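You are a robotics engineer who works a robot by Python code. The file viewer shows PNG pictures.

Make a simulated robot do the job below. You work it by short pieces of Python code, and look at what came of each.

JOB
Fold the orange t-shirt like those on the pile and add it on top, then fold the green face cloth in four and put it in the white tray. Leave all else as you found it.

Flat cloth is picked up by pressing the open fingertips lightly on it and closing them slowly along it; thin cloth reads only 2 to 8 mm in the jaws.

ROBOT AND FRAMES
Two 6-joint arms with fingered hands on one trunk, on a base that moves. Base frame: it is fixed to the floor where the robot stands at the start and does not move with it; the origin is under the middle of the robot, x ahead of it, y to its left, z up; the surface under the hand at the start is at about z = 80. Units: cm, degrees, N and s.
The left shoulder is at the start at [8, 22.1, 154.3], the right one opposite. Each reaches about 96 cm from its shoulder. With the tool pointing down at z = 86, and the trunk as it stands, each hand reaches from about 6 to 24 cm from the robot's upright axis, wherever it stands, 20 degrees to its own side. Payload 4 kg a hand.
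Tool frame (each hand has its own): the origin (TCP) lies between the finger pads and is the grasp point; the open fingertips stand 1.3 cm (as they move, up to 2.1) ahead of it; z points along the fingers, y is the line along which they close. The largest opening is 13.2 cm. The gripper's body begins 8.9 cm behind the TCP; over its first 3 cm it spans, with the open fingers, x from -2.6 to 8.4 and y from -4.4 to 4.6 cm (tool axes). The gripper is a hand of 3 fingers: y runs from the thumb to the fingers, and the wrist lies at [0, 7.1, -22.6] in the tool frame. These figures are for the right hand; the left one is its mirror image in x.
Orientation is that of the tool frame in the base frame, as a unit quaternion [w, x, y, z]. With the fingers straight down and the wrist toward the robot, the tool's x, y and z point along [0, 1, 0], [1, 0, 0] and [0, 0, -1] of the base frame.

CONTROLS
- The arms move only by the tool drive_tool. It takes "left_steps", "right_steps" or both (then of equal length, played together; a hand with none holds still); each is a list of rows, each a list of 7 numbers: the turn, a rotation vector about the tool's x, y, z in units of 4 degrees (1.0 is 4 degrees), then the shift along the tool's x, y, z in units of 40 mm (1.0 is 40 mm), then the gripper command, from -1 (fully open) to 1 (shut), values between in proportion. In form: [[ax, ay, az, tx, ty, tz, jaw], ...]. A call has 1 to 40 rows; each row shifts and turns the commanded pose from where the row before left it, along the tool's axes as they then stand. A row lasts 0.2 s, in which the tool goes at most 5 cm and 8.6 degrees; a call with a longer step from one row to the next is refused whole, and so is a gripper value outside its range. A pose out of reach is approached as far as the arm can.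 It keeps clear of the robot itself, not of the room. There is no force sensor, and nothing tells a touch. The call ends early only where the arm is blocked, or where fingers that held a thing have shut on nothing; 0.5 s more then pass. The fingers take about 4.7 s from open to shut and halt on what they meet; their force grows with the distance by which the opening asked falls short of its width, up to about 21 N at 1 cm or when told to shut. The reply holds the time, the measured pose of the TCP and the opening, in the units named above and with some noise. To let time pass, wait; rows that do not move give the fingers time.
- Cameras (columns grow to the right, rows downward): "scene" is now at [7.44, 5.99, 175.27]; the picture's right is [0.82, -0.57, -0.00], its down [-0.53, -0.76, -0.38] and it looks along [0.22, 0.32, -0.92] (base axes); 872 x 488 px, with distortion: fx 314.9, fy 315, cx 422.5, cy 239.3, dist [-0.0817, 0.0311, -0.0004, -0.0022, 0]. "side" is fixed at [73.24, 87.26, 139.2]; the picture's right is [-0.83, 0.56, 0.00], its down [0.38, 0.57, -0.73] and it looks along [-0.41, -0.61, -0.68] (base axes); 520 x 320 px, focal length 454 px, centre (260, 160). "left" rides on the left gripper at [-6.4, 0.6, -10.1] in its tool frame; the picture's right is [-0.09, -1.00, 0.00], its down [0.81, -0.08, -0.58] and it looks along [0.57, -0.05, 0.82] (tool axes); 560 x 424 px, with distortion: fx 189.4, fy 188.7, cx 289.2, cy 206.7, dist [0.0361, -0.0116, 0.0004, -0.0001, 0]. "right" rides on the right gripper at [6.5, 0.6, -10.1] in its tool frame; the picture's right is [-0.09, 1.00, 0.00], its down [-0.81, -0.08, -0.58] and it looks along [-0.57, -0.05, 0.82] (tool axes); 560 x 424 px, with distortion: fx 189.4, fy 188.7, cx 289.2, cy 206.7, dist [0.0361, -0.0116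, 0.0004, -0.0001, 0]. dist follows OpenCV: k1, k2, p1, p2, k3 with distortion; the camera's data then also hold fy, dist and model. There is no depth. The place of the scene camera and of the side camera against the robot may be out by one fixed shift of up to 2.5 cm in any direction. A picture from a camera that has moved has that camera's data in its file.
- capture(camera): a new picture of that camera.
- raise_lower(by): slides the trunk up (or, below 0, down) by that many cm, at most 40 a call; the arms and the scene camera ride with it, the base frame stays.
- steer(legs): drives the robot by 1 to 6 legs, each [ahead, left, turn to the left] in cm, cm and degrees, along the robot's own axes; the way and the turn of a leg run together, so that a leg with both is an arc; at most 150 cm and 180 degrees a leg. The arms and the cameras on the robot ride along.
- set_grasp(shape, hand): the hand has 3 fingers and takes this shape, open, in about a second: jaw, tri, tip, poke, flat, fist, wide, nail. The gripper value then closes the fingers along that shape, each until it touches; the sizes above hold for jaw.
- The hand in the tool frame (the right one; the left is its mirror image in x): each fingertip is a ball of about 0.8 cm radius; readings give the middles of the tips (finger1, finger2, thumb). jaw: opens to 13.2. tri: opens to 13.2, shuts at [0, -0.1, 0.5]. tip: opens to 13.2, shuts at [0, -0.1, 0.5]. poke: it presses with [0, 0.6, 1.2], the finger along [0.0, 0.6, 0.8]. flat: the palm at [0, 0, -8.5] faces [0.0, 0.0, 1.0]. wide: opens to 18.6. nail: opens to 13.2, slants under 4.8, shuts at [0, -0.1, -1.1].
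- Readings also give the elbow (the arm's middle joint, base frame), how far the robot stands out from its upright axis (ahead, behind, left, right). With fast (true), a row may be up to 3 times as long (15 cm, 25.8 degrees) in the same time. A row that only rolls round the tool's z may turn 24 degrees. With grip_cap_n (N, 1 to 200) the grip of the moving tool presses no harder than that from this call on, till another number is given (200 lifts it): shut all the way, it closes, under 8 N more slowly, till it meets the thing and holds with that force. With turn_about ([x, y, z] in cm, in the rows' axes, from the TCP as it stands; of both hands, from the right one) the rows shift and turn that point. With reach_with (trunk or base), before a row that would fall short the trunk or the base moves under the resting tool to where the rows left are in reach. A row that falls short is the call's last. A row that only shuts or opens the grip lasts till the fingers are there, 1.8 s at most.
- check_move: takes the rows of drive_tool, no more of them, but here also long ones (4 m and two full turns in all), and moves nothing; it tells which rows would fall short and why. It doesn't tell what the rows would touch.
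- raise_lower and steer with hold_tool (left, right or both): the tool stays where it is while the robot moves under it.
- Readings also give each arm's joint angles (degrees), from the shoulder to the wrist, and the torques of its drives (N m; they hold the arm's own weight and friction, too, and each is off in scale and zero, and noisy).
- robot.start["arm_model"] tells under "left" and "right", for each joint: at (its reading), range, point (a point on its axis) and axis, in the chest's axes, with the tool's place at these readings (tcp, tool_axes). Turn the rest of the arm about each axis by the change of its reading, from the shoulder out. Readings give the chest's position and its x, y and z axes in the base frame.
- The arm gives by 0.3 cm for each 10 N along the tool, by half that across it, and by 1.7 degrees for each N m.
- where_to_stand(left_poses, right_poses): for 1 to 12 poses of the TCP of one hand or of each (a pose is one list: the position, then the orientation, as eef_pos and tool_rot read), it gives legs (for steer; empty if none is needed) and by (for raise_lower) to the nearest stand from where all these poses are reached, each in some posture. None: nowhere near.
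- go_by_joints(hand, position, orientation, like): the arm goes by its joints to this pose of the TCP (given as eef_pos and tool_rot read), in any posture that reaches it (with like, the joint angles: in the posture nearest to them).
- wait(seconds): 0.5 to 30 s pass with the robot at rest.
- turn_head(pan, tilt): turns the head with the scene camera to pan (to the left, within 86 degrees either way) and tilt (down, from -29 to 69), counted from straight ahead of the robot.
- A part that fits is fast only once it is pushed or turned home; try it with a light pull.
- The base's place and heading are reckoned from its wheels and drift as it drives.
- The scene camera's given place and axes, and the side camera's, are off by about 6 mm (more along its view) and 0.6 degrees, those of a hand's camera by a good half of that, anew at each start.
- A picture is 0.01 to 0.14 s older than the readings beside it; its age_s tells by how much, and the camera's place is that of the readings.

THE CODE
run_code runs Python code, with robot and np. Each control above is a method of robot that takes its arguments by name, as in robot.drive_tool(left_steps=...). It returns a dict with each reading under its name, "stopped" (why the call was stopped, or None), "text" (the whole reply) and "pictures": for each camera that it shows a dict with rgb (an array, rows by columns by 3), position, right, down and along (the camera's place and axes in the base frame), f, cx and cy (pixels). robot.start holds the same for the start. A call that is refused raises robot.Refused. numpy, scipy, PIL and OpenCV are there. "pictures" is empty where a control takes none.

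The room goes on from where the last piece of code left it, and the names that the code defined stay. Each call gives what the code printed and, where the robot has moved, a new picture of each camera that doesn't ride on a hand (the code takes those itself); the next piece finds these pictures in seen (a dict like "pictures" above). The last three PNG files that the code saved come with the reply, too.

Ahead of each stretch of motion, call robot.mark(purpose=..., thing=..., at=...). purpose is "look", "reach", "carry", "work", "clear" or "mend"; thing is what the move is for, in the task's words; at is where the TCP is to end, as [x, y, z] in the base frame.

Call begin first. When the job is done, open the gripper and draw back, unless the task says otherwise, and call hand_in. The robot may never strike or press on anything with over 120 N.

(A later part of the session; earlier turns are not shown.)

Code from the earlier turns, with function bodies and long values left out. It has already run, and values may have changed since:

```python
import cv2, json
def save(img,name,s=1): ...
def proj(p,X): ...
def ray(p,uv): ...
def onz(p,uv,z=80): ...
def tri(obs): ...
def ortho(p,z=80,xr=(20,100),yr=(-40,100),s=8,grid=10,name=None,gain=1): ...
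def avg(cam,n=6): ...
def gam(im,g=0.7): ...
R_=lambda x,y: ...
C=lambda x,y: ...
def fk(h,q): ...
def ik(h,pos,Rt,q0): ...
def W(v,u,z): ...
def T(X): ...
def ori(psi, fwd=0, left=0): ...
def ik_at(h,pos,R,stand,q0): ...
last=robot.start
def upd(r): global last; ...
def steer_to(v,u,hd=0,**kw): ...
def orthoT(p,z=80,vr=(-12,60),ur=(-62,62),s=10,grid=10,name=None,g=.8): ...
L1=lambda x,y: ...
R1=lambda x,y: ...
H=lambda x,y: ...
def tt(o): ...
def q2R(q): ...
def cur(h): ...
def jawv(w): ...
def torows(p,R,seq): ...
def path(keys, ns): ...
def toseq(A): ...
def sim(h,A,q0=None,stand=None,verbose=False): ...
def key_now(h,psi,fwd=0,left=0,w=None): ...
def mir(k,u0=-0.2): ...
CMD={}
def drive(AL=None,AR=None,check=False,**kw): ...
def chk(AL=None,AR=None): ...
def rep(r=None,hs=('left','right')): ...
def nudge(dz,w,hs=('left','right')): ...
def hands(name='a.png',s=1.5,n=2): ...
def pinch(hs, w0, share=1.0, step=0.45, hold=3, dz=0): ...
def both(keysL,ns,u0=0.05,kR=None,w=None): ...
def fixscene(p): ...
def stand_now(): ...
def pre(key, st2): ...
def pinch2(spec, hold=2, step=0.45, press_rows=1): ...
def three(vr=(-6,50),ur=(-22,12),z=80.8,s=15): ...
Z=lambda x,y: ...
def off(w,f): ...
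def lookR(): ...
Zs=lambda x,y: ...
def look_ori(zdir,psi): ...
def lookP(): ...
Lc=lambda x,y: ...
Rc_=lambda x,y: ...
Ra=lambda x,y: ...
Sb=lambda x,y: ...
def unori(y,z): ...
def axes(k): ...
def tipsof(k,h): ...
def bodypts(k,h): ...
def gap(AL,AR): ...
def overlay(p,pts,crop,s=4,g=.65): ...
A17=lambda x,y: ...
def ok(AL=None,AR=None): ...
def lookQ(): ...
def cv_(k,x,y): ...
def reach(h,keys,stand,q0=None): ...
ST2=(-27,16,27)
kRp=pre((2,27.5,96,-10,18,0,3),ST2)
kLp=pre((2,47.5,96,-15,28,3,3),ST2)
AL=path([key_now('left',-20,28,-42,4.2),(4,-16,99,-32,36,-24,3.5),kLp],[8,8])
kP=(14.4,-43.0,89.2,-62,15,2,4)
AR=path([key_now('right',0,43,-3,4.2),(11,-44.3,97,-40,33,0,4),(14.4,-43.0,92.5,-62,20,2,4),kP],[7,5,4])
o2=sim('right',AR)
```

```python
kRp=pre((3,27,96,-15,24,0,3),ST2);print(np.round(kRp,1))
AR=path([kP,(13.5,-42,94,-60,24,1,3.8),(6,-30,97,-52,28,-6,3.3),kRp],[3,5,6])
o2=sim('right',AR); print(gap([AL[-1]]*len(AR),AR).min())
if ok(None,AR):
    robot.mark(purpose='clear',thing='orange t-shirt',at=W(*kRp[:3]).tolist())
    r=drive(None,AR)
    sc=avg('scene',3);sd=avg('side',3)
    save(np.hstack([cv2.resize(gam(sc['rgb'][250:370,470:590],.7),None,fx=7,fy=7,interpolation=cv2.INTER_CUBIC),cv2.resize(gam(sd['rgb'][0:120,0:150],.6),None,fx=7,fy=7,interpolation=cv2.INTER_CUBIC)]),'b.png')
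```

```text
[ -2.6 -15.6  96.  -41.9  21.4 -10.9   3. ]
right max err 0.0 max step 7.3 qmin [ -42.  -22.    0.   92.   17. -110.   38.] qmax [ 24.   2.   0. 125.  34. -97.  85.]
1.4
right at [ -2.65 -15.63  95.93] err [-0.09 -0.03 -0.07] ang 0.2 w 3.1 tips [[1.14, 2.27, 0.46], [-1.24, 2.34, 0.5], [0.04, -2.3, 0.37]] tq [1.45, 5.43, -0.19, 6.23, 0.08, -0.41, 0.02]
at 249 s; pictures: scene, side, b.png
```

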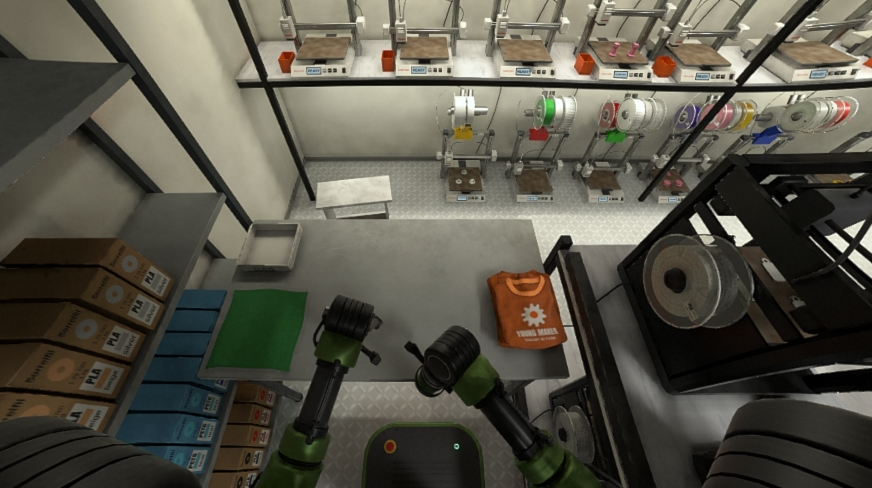

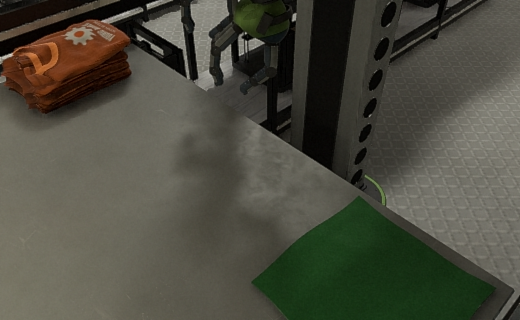

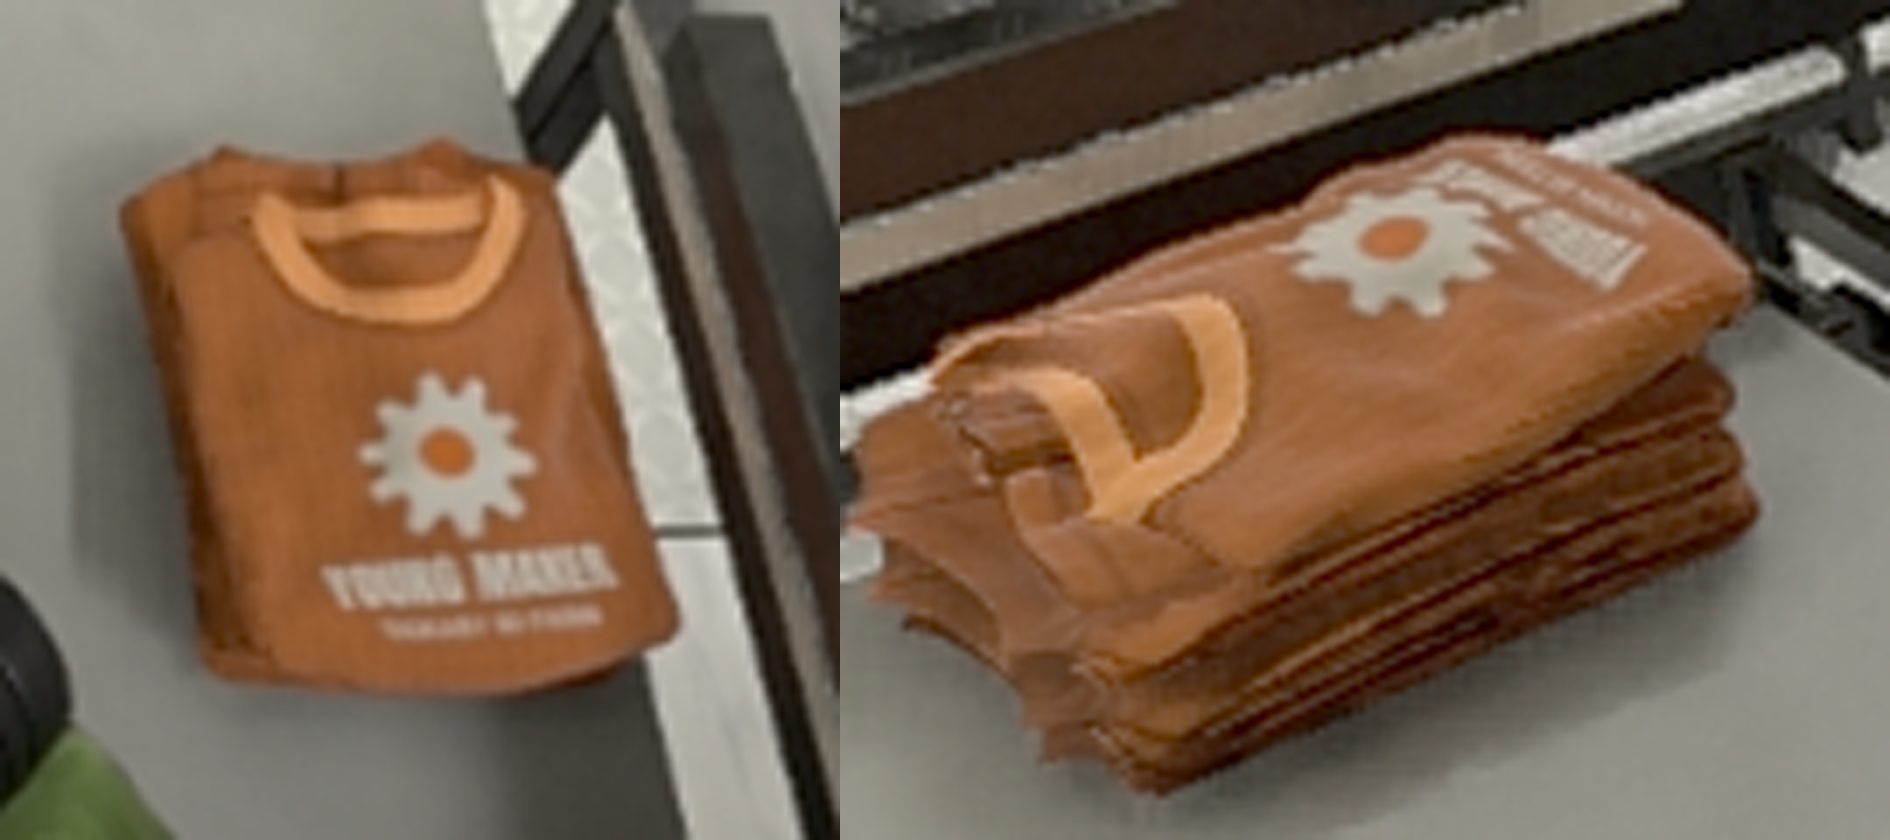

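```python
robot.mark(purpose='reach',thing='green face cloth',at=W(2,47.5,96).tolist())
r=steer_to(*ST2); print(r['stopped']); rep()
P=three(vr=(-8,30),ur=(22,58),z=80.25,s=17)
```

```text
stand [-26.71  16.18   0.  ] 26.400000000000002
None
l [ 2.46 47.36 96.09] w 2.94 tipz [0.43 0.53 0.5 ] tipy [ 2.34  2.32 -2.41] tq [ 0.93  3.4   0.78  6.21 -0.13 -0.07 -0.04]
r [ 3.39 26.8  95.91] w 3.1 tipz [0.46 0.5  0.37] tipy [ 2.27  2.34 -2.3 ] tq [ 0.96  5.08 -0.41  6.63 -0.03 -0.37  0.1 ]
at 251 s; pictures: scene, side, c.png, b.png
```

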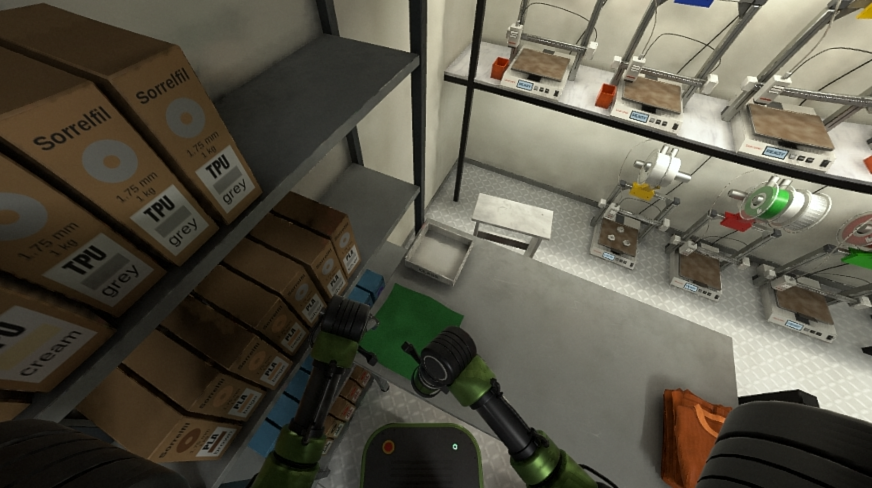

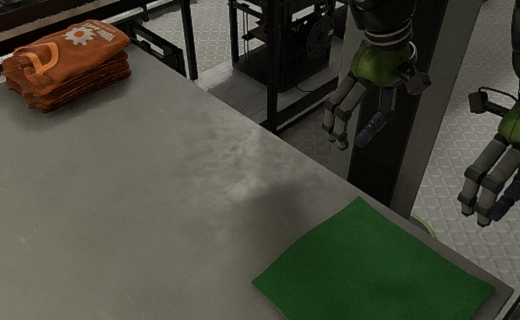

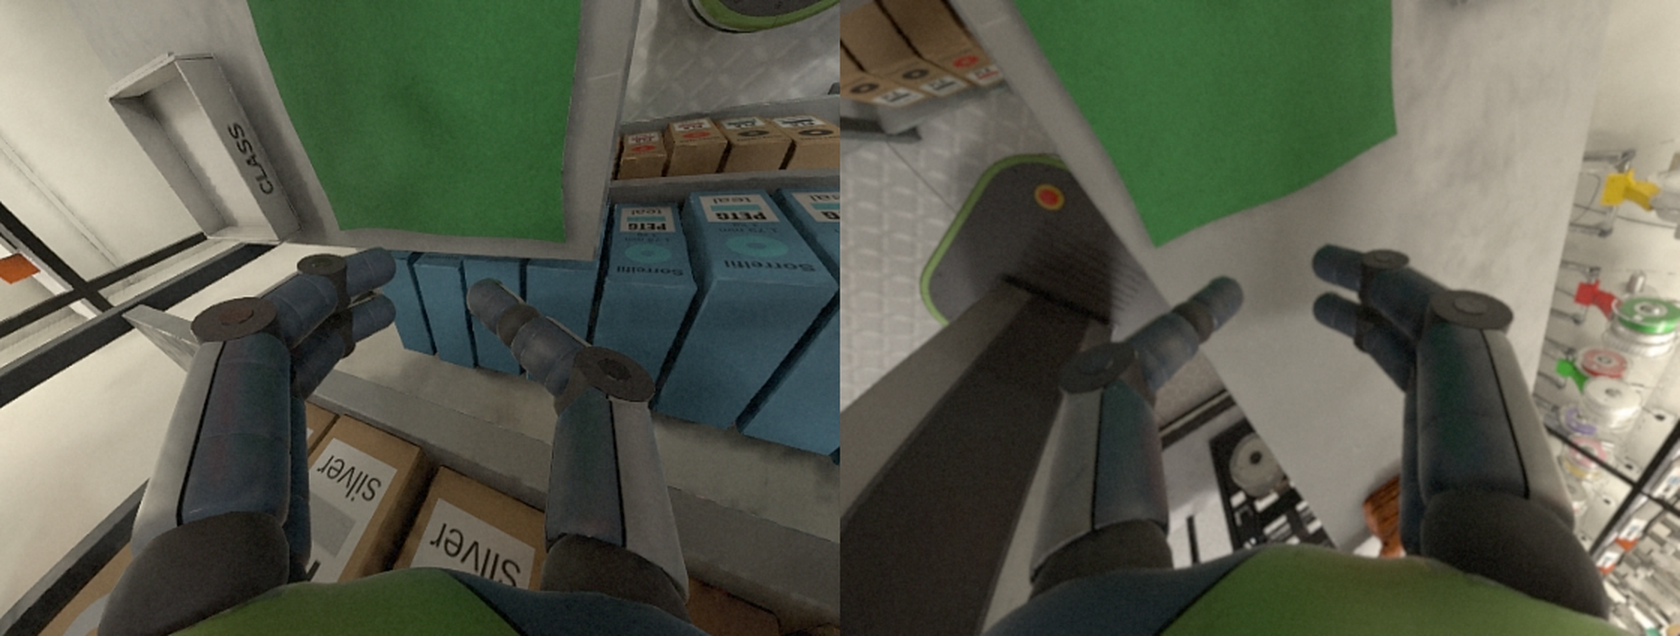

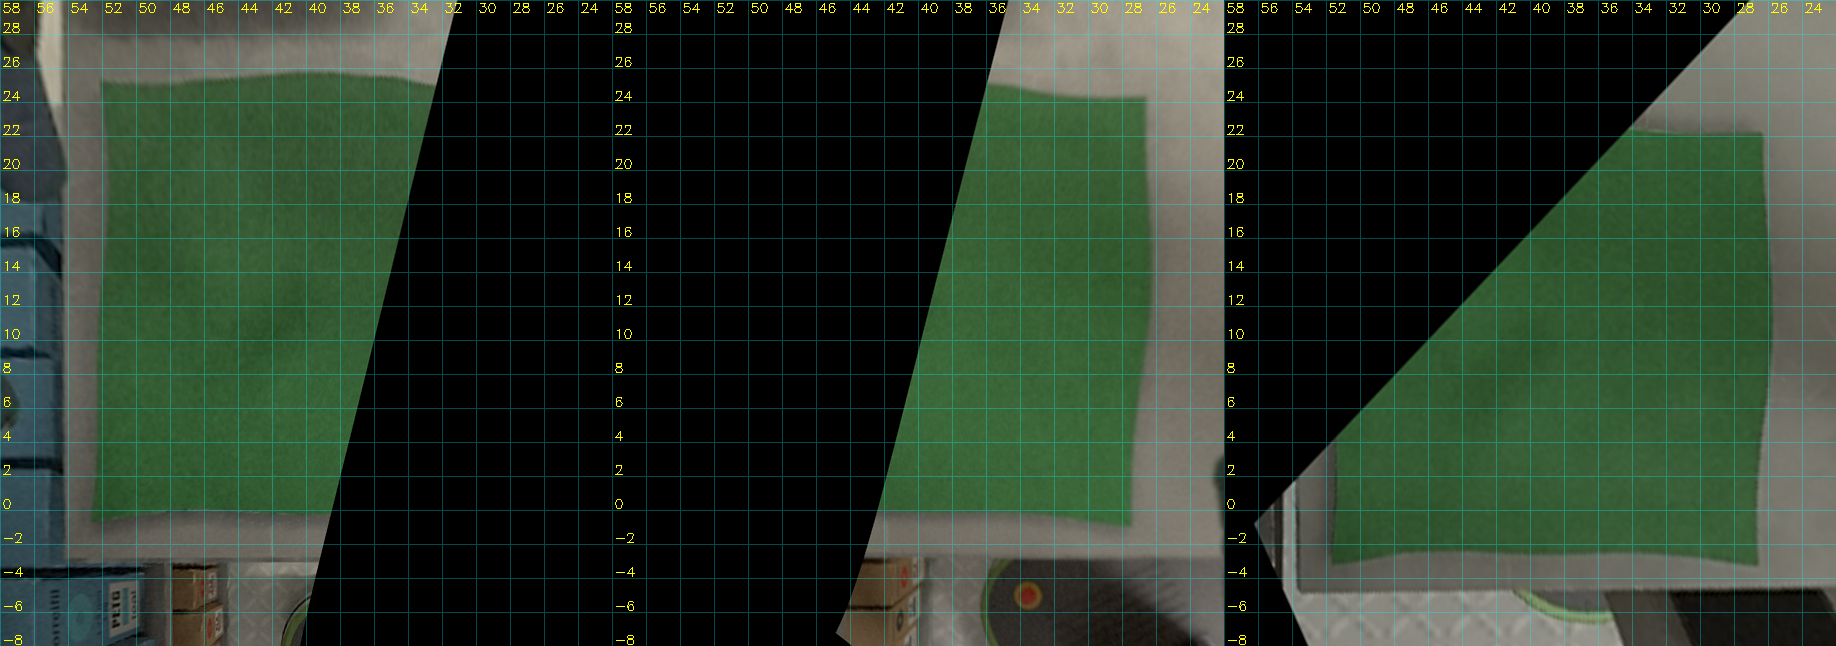

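```python
gL=(1.55,50.6,81.6,-10,3.5,0,2.8); gR=(1.3,29.6,81.6,-8,3.5,0,2.8)
AL=path([key_now('left',-15.6,28,2.8,3),(1.7,49.8,88,-12,13,1,2.8),gL[:2]+(83.2,-10,5,0,2.8)],[4,4])
AR=path([key_now('right',-15.6,24,-.2,3),(1.8,28.8,88,-10,11,0,2.8),gR[:2]+(83.2,-8,5,0,2.8)],[4,4])
o=sim('left',AL);o2=sim('right',AR);print(gap(AL,AR),o[-1][3][5],bodypts(AL[-1],'left').max(0))
if ok(AL,AR):
    robot.mark(purpose='reach',thing='green face cloth',at=W(*gL[:3]).tolist())
    r=drive(AL,AR)
    P=three(vr=(-6,14),ur=(22,58),z=80.2,s=17)
```

```text
left max err 0.0 max step 6.0 qmin [ -15.  -13.    0.   83.  -16. -115.  -29.] qmax [ -11.   -0.    0.  114.  -15. -113.  -28.]
right max err 0.0 max step 5.4 qmin [-40. -15.   0.  90.  21. -99.  68.] qmax [-34.  -7.   0. 116.  33. -96.  82.]
[2.  2.6 2.8 3.  3.2 3.4 3.5 3.5] [  6.52  49.36 106.29] [ 12.75  55.16 111.81]
left at [ 1.64 50.45 83.21] err [ 0.09 -0.15  0.01] ang 0.2 w 2.75 tips [[-1.14, 2.21, 0.5], [1.26, 2.18, 0.57], [-0.01, -2.32, 0.41]] tq [0.25, 8.49, 0.81, 5.15, -0.07, -0.43, 0.01]
right at [ 1.3  29.49 83.24] err [-0.   -0.11  0.04] ang 0.3 w 2.88 tips [[1.19, 2.18, 0.49], [-1.19, 2.17, 0.48], [-0.01, -2.26, 0.4]] tq [0.78, 7.58, -0.4, 6.27, 0.28, -0.57, 0.08]
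at 254 s; pictures: scene, side, c.png, b.png
```

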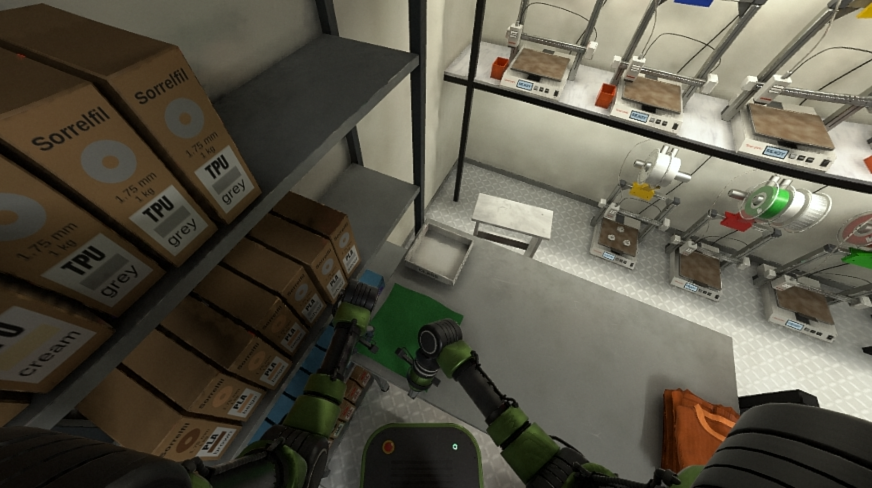

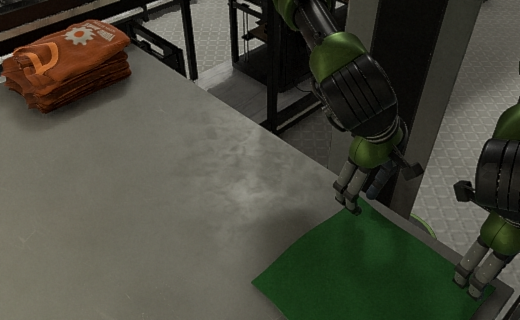

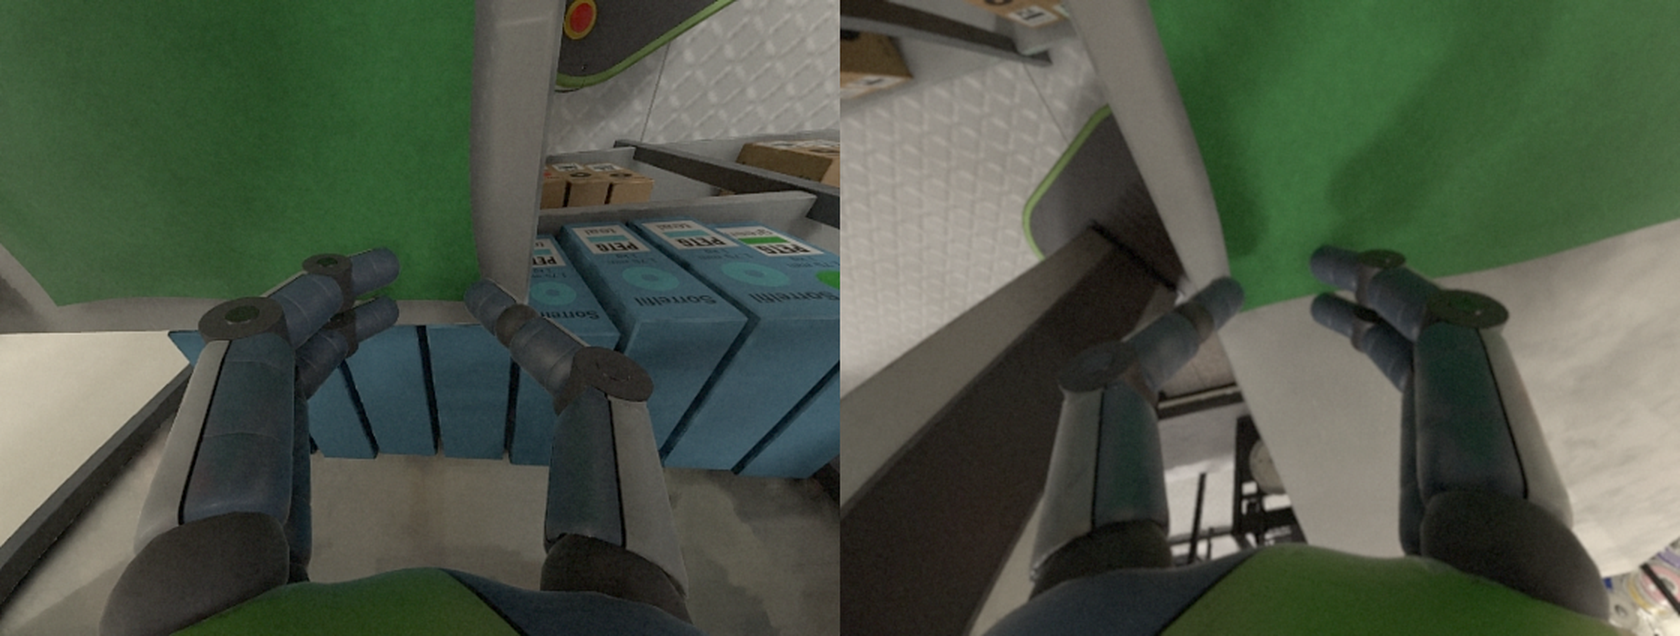

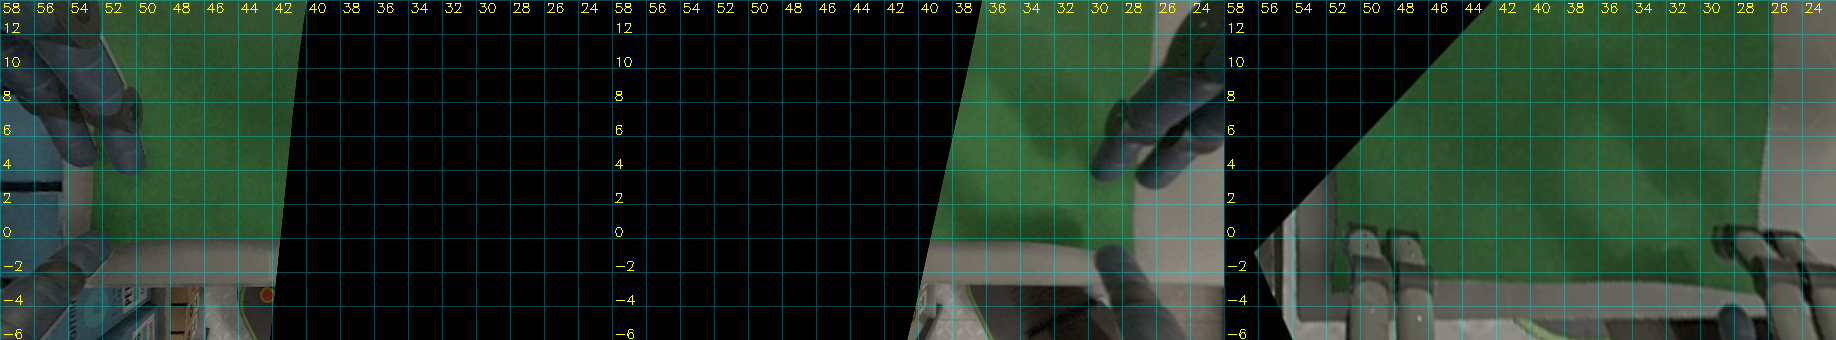

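```python
gL=(1.65,50.6,81.5,-10,3.5,0,2.8); gR=(1.3,29.75,81.5,-8,3.5,0,2.8)
AL=path([tuple(AL[-1]),gL[:2]+(81.9,)+gL[3:],gL],[2,2]);AR=path([tuple(AR[-1]),gR[:2]+(81.9,)+gR[3:],gR],[2,2])
r=drive(AL,AR)
```

```text
left at [ 1.71 50.62 81.77] err [0.06 0.02 0.27] ang 0.1 w 2.78 tips [[-1.14, 2.21, 0.5], [1.26, 2.18, 0.57], [-0.01, -2.32, 0.41]] tq [0.76, 7.7, 0.55, 3.5, 0.07, 0.32, 0.01]
right at [ 1.31 29.73 81.59] err [ 0.01 -0.02  0.09] ang 0.3 w 2.75 tips [[1.19, 2.18, 0.49], [-1.19, 2.17, 0.48], [-0.01, -2.26, 0.4]] tq [1.14, 7.39, -0.34, 5.03, 0.16, -0.47, 0.06]
at 255 s; pictures: scene, side
```

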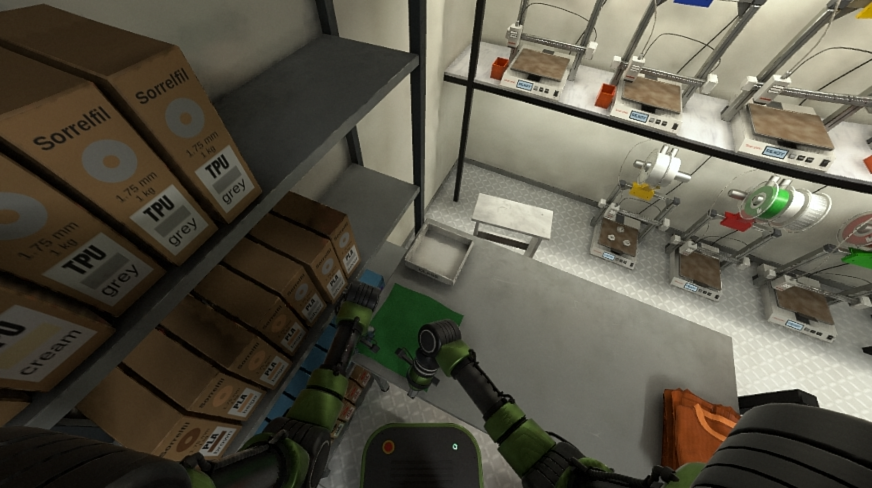

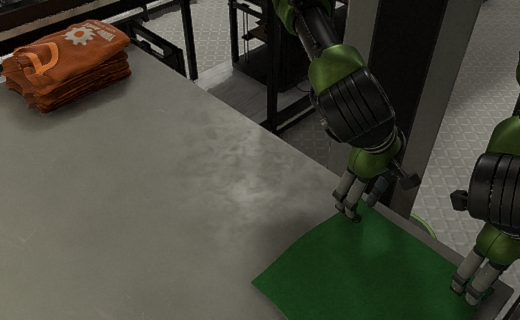

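```python
robot.mark(purpose='work',thing='green face cloth',at=W(2.5,50.6,81.5).tolist())
AL=path([gL,(1.65,50.6,81.45,-10,6,0,2.8),(2.55,50.45,81.5,-10,5,0,0),(2.55,50.45,81.5,-10,5,0,0)],[2,8,2])
AR=path([gR,(1.3,29.75,81.3,-8,6,0,2.8),(2.2,29.65,81.35,-8,5,0,0),(2.2,29.65,81.35,-8,5,0,0)],[2,8,2])
r=drive(AL,AR)
P=hands('a.png',1.7,3)
```

```text
left at [ 2.47 50.42 81.42] err [-0.08 -0.03 -0.08] ang 0.4 w 1.12 tips [[-1.26, 0.85, 0.35], [1.22, 0.67, 0.28], [-0.08, -0.62, -0.05]] tq [0.75, 8.1, 0.69, 4.29, -0.13, 0.15, 0.06]
right at [ 2.23 29.72 81.33] err [ 0.03  0.07 -0.02] ang 0.4 w 1.57 tips [[1.24, 0.97, 0.29], [-1.16, 1.06, 0.18], [0.04, -0.72, 0.02]] tq [1.44, 7.92, -0.33, 4.56, -0.14, -0.59, 0.09]
at 258 s; pictures: scene, side, a.png
```

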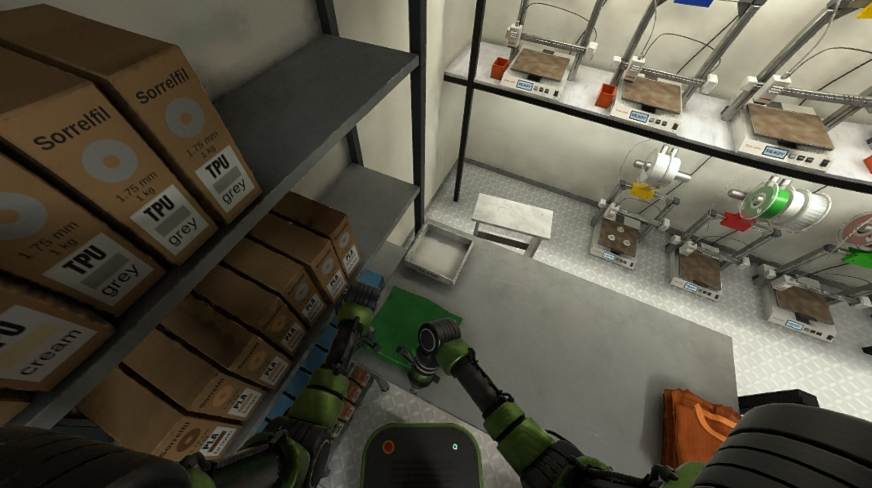

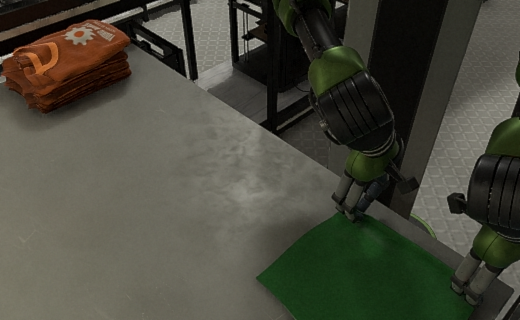

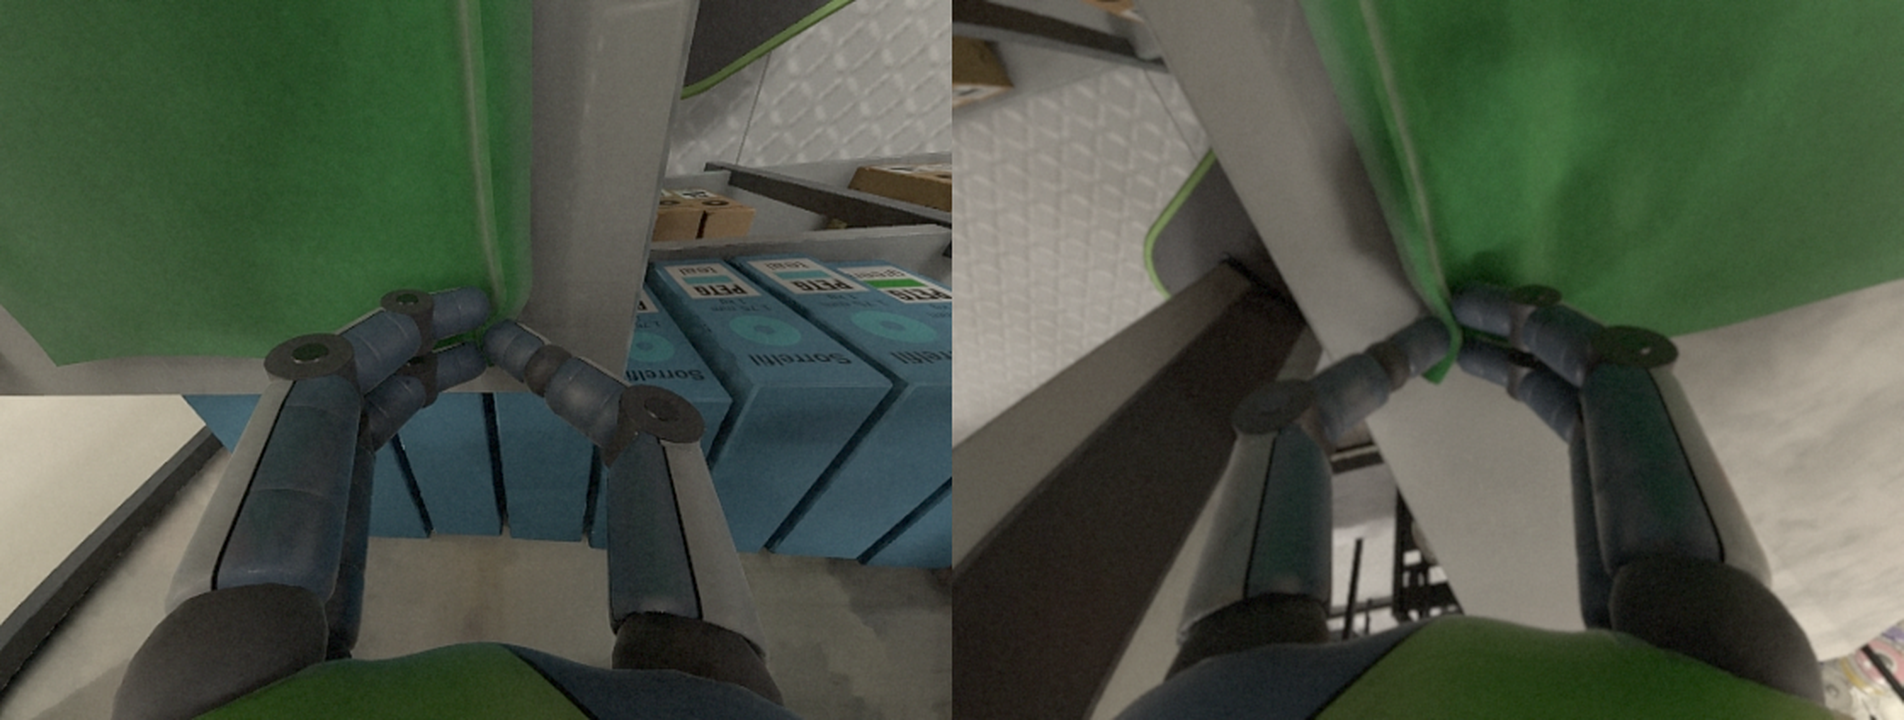

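```python
P0g={c:avg(c,3) for c in ['left','right','side']}
save(np.hstack([orthoT(P0g[c],z=80.25,vr=(-6,30),ur=(22,58),s=17,grid=2,g=.7) for c in P0g]),'a.png')
def arcs(k0,vend,zend,psi,ztop=88.2):
    v0,u=k0[:2]
    return [k0,(v0+1.6,u,84.4,psi,9,0,0),(v0+4.8,u,87.1,psi,14,0,0),((v0+vend)/2,u,ztop,psi,15,0,0),(vend-3.5,u,86.6,psi,13,0,0),(vend,u,zend,psi,9,0,0)]
FL=path(arcs(tuple(AL[-1]),20.4,83.8,-10),[3,3,3,4,4]);FR=path(arcs(tuple(AR[-1]),20.0,83.8,-8),[3,3,3,4,4])
o=sim('left',FL);o2=sim('right',FR);print(gap(FL,FR).min(),ok(FL,FR))
if ok(FL[:7],FR[:7]):
    robot.mark(purpose='work',thing='green face cloth',at=W(20.4,50.45,83.8).tolist())
    r=drive(FL[:7],FR[:7])
    P=three(vr=(-6,30),ur=(22,58),z=80.25,s=17)
```

```text
left max err 0.0 max step 8.7 qmin [ -16.    1.    0.   39.  -15. -113.  -27.] qmax [ -11.   32.    0.   88.  -12. -100.  -19.]
right max err 0.0 max step 3.9 qmin [ -33.   -6.    0.   71.   23. -103.   49.] qmax [-15.  11.   0.  97.  31. -95.  68.]
3.3 True
left at [ 8.73 50.4  87.42] err [ 0.08 -0.05 -0.2 ] ang 0.2 w 0.74 tips [[-1.25, 0.78, 0.42], [1.22, 0.67, 0.28], [-0.01, -0.66, 0.1]] tq [1.1, 9.22, 0.9, 6.24, -0.27, -0.19, 0.09]
right at [ 8.31 29.63 87.48] err [ 0.02 -0.02 -0.14] ang 0.6 w 1.34 tips [[1.24, 0.97, 0.29], [-1.18, 1.01, 0.28], [0.04, -0.72, 0.02]] tq [1.35, 7.69, -0.25, 6.15, -0.07, -0.76, 0.16]
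at 260 s; pictures: scene, side, a.png, c.png, b.png
```

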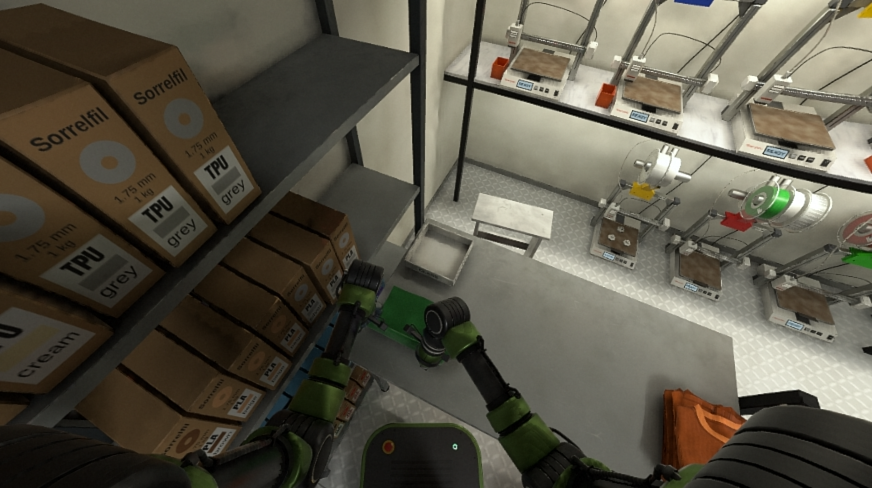

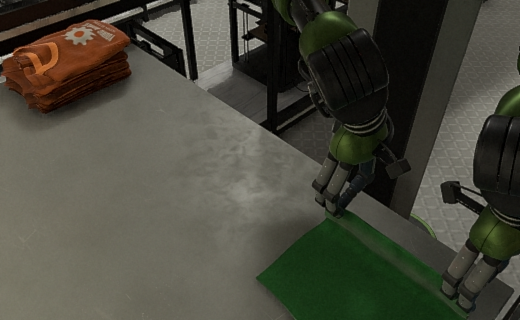

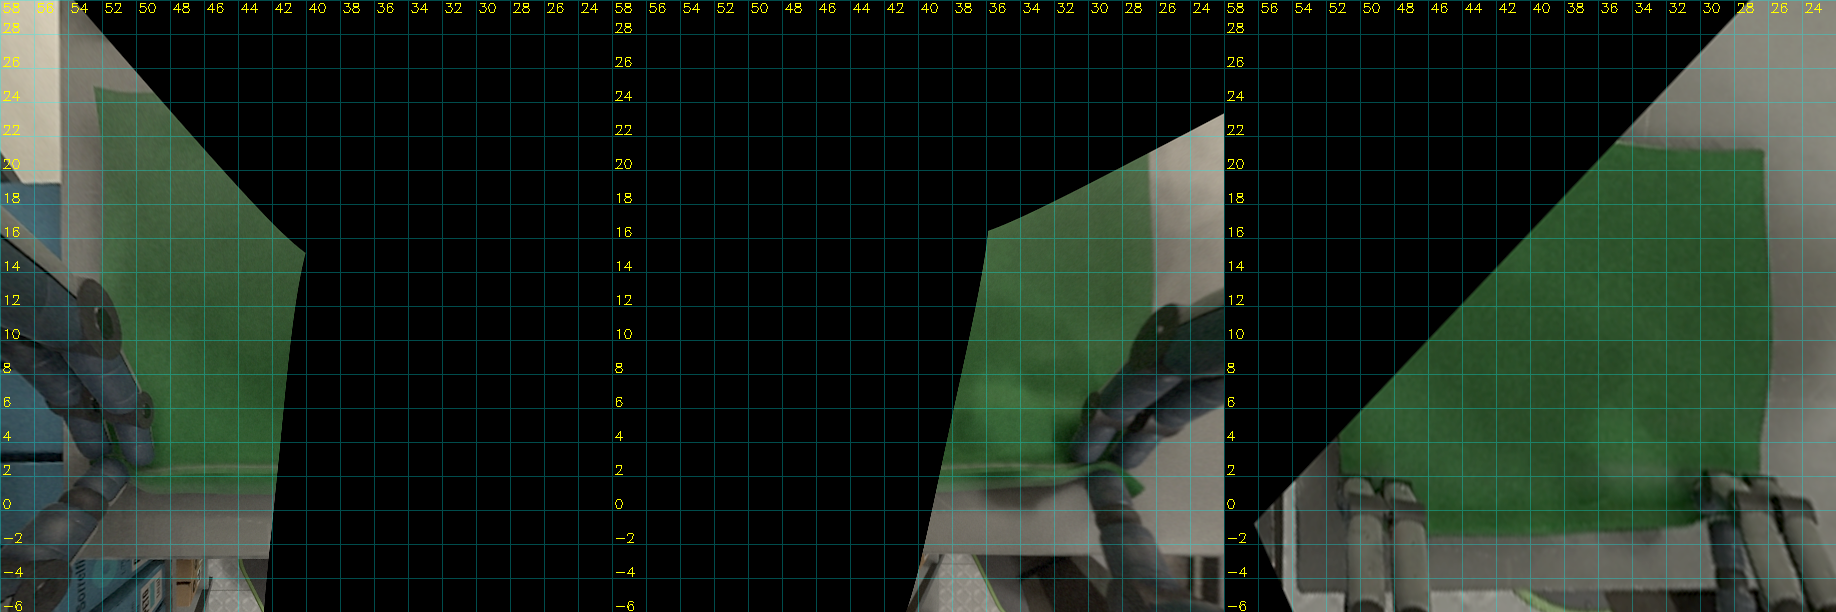

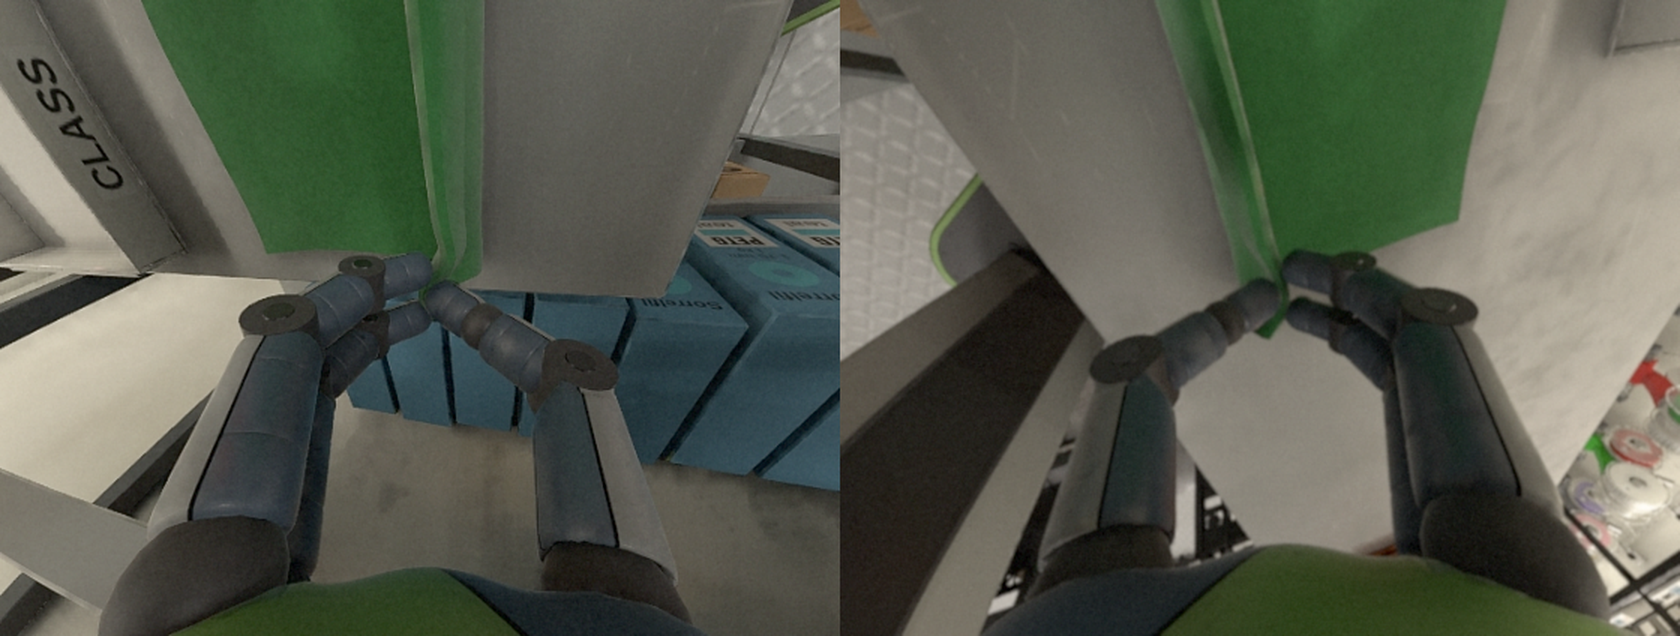

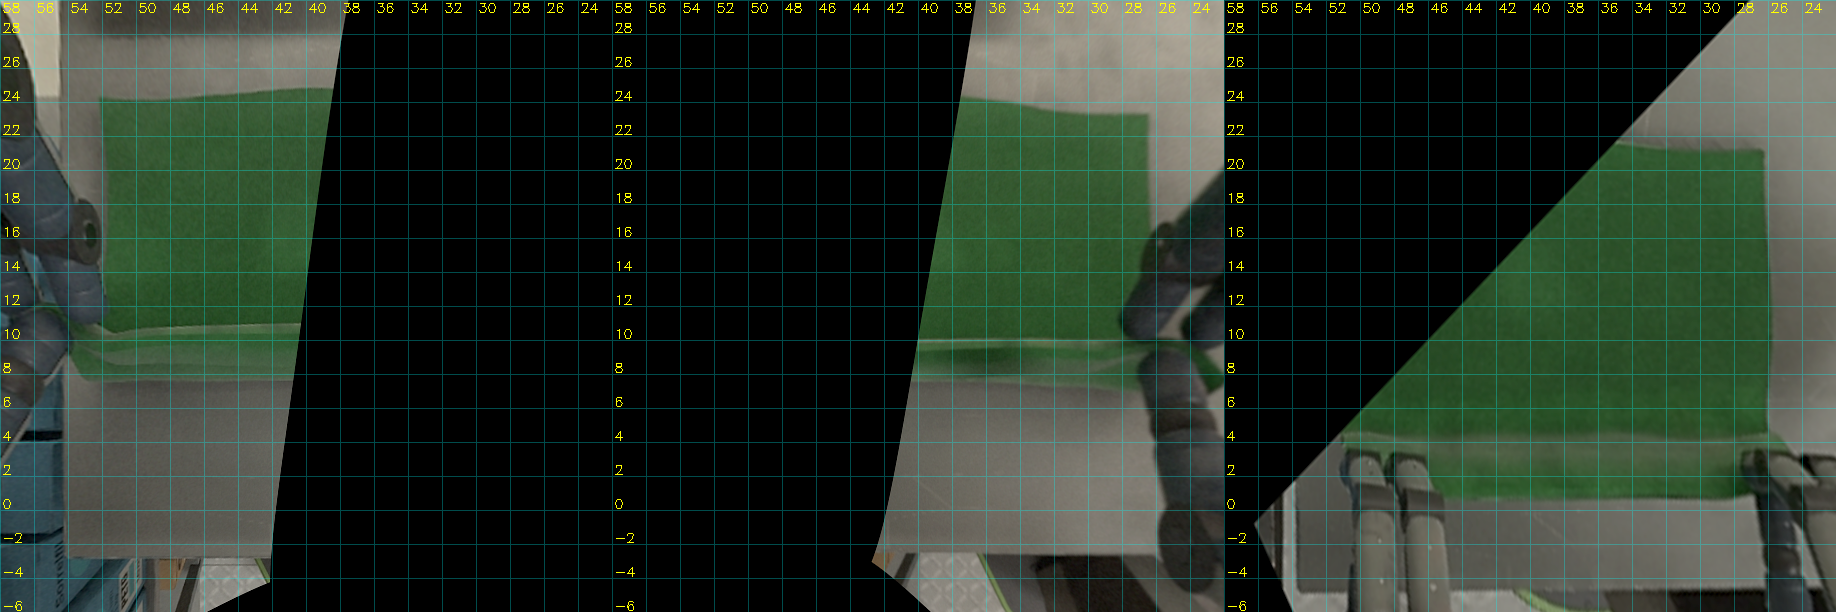

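```python
FL2=path([tuple(FL[6]),(12.3,50.4,88.1,-10,15,0,0),(17,50.3,86.5,-10,13,0,0),(20.2,50.2,83.8,-10,9,0,0)],[2,4,4])
FR2=path([tuple(FR[6]),(11.7,29.5,88.1,-8,15,0,0),(16.3,29.3,86.5,-8,13,0,0),(19.4,29.1,83.8,-8,9,0,0)],[2,4,4])
if ok(FL2,FR2):
    r=drive(FL2,FR2)
    P=three(vr=(4,34),ur=(22,58),z=80.6,s=17)
```

```text
left at [20.22 50.12 83.75] err [ 0.02 -0.08 -0.05] ang 0.1 w 0.7 tips [[-1.25, 0.78, 0.42], [1.22, 0.67, 0.28], [-0.01, -0.66, 0.1]] tq [2.38, 17.36, 0.91, 5.32, -0.7, -0.31, 0.19]
right at [19.38 29.04 83.88] err [-0.02 -0.06  0.08] ang 0.5 w 1.09 tips [[1.17, 0.97, 0.4], [-1.2, 0.96, 0.41], [-0.01, -0.76, 0.14]] tq [1.44, 11.88, -0.35, 5.61, -0.36, -0.89, 0.35]
at 263 s; pictures: scene, side, c.png, b.png
```

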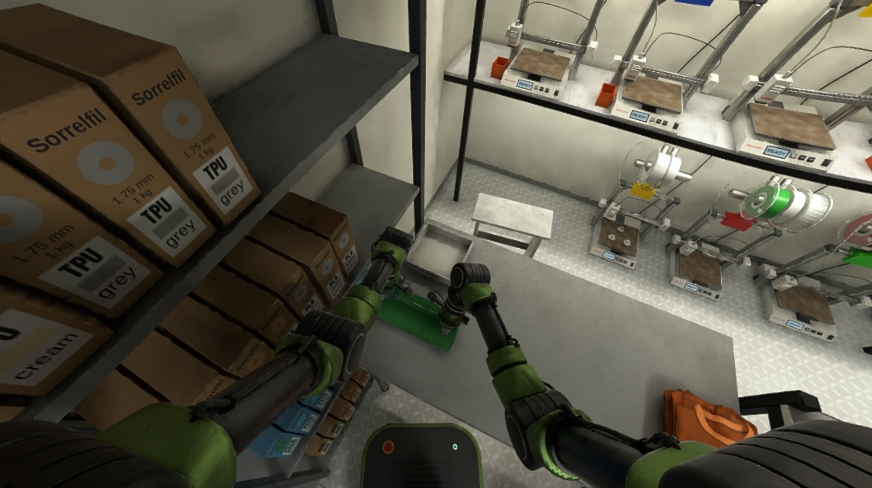

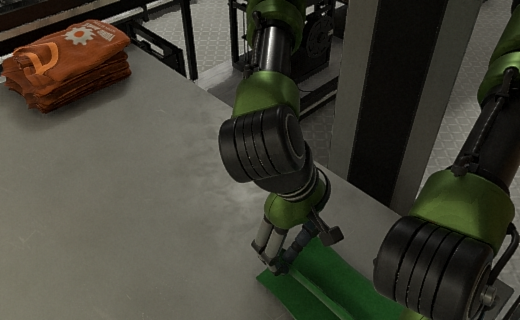

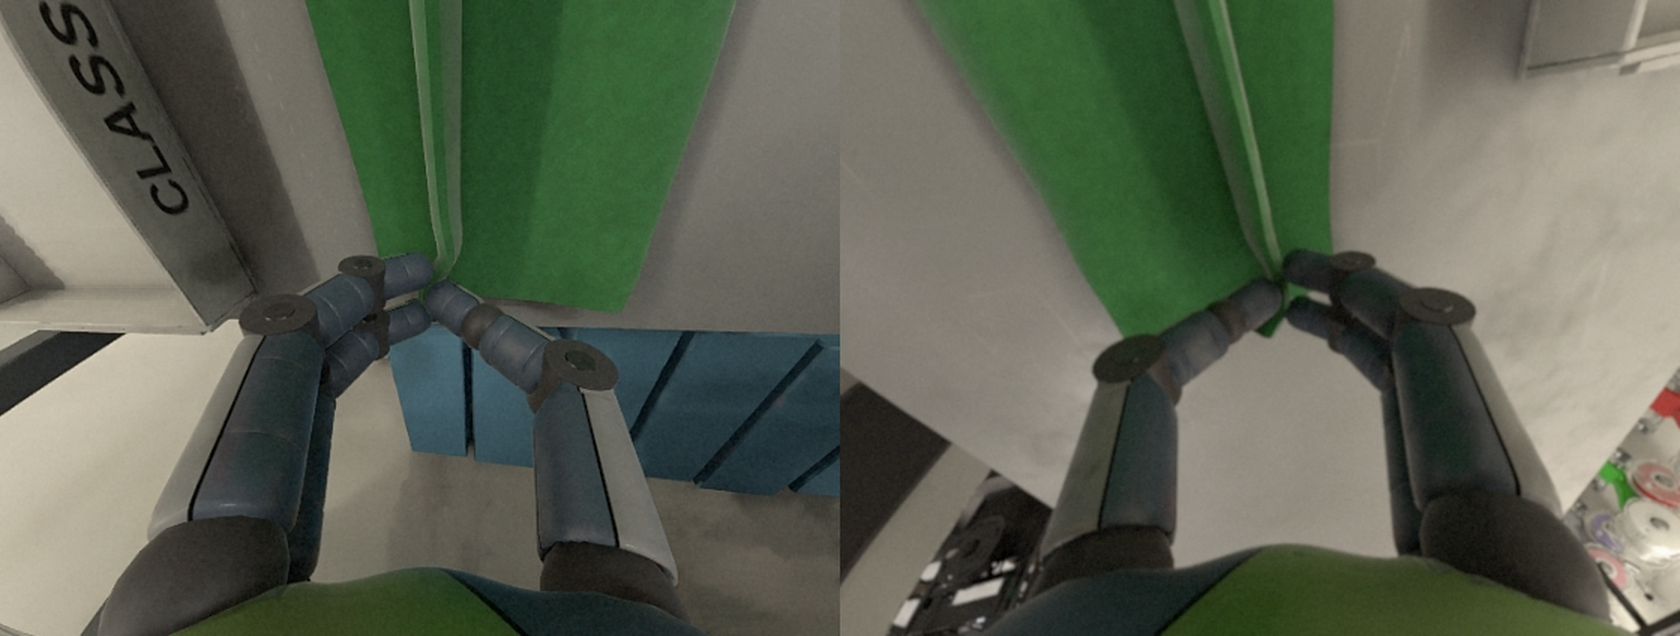

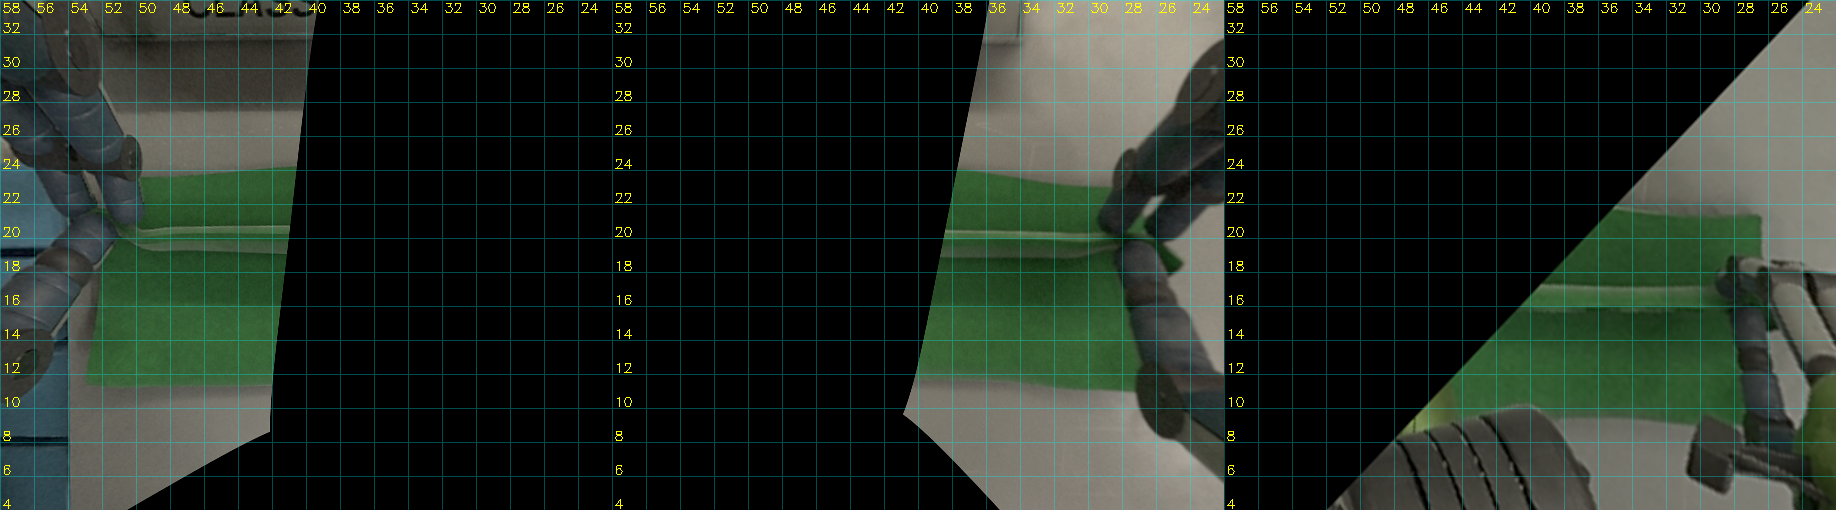

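```python
GL=path([tuple(FL2[-1]),(21.2,50.2,83.9,-10,12,0,2.4),(25,50.0,84.5,-10,20,0,3.2),(26,49.5,87.5,-12,28,0,3.2)],[5,4,3])
GR=path([tuple(FR2[-1]),(20.4,29.1,83.9,-8,11,0,2.4),(24.4,29.1,84.3,-8,15,0,3.2),(25,28.5,87.5,-16,19,0,3.2)],[5,4,3])
o=sim('left',GL);o2=sim('right',GR);print(gap(GL,GR).min())
if ok(GL,GR):
    robot.mark(purpose='clear',thing='green face cloth',at=W(26,49.5,87.5).tolist())
    r=drive(GL,GR)
    P=three(vr=(4,34),ur=(22,58),z=80.8,s=17)
```

```text
left max err 0.0 max step 6.3 qmin [ -17.   23.    0.   42.  -12. -101.  -19.] qmax [-16.  31.   0.  60.  -9. -92. -18.]
right max err 0.0 max step 4.7 qmin [ -15.    8.    0.   71.   19. -102.   47.] qmax [-12.  12.   0.  82.  24. -98.  54.]
2.9
left at [26.06 49.65 87.44] err [ 0.06  0.15 -0.06] ang 0.8 w 3.07 tips [[-1.15, 2.48, 0.53], [1.21, 2.48, 0.46], [0.0, -2.53, 0.43]] tq [0.79, 14.84, 0.78, 5.77, -0.08, -0.19, -0.02]
right at [25.07 28.43 87.42] err [ 0.07 -0.07 -0.08] ang 0.2 w 3.14 tips [[1.2, 2.42, 0.45], [-1.21, 2.4, 0.53], [-0.01, -2.41, 0.35]] tq [0.41, 12.53, -0.35, 6.52, 0.09, -0.56, 0.11]
at 266 s; pictures: scene, side, c.png, b.png
```

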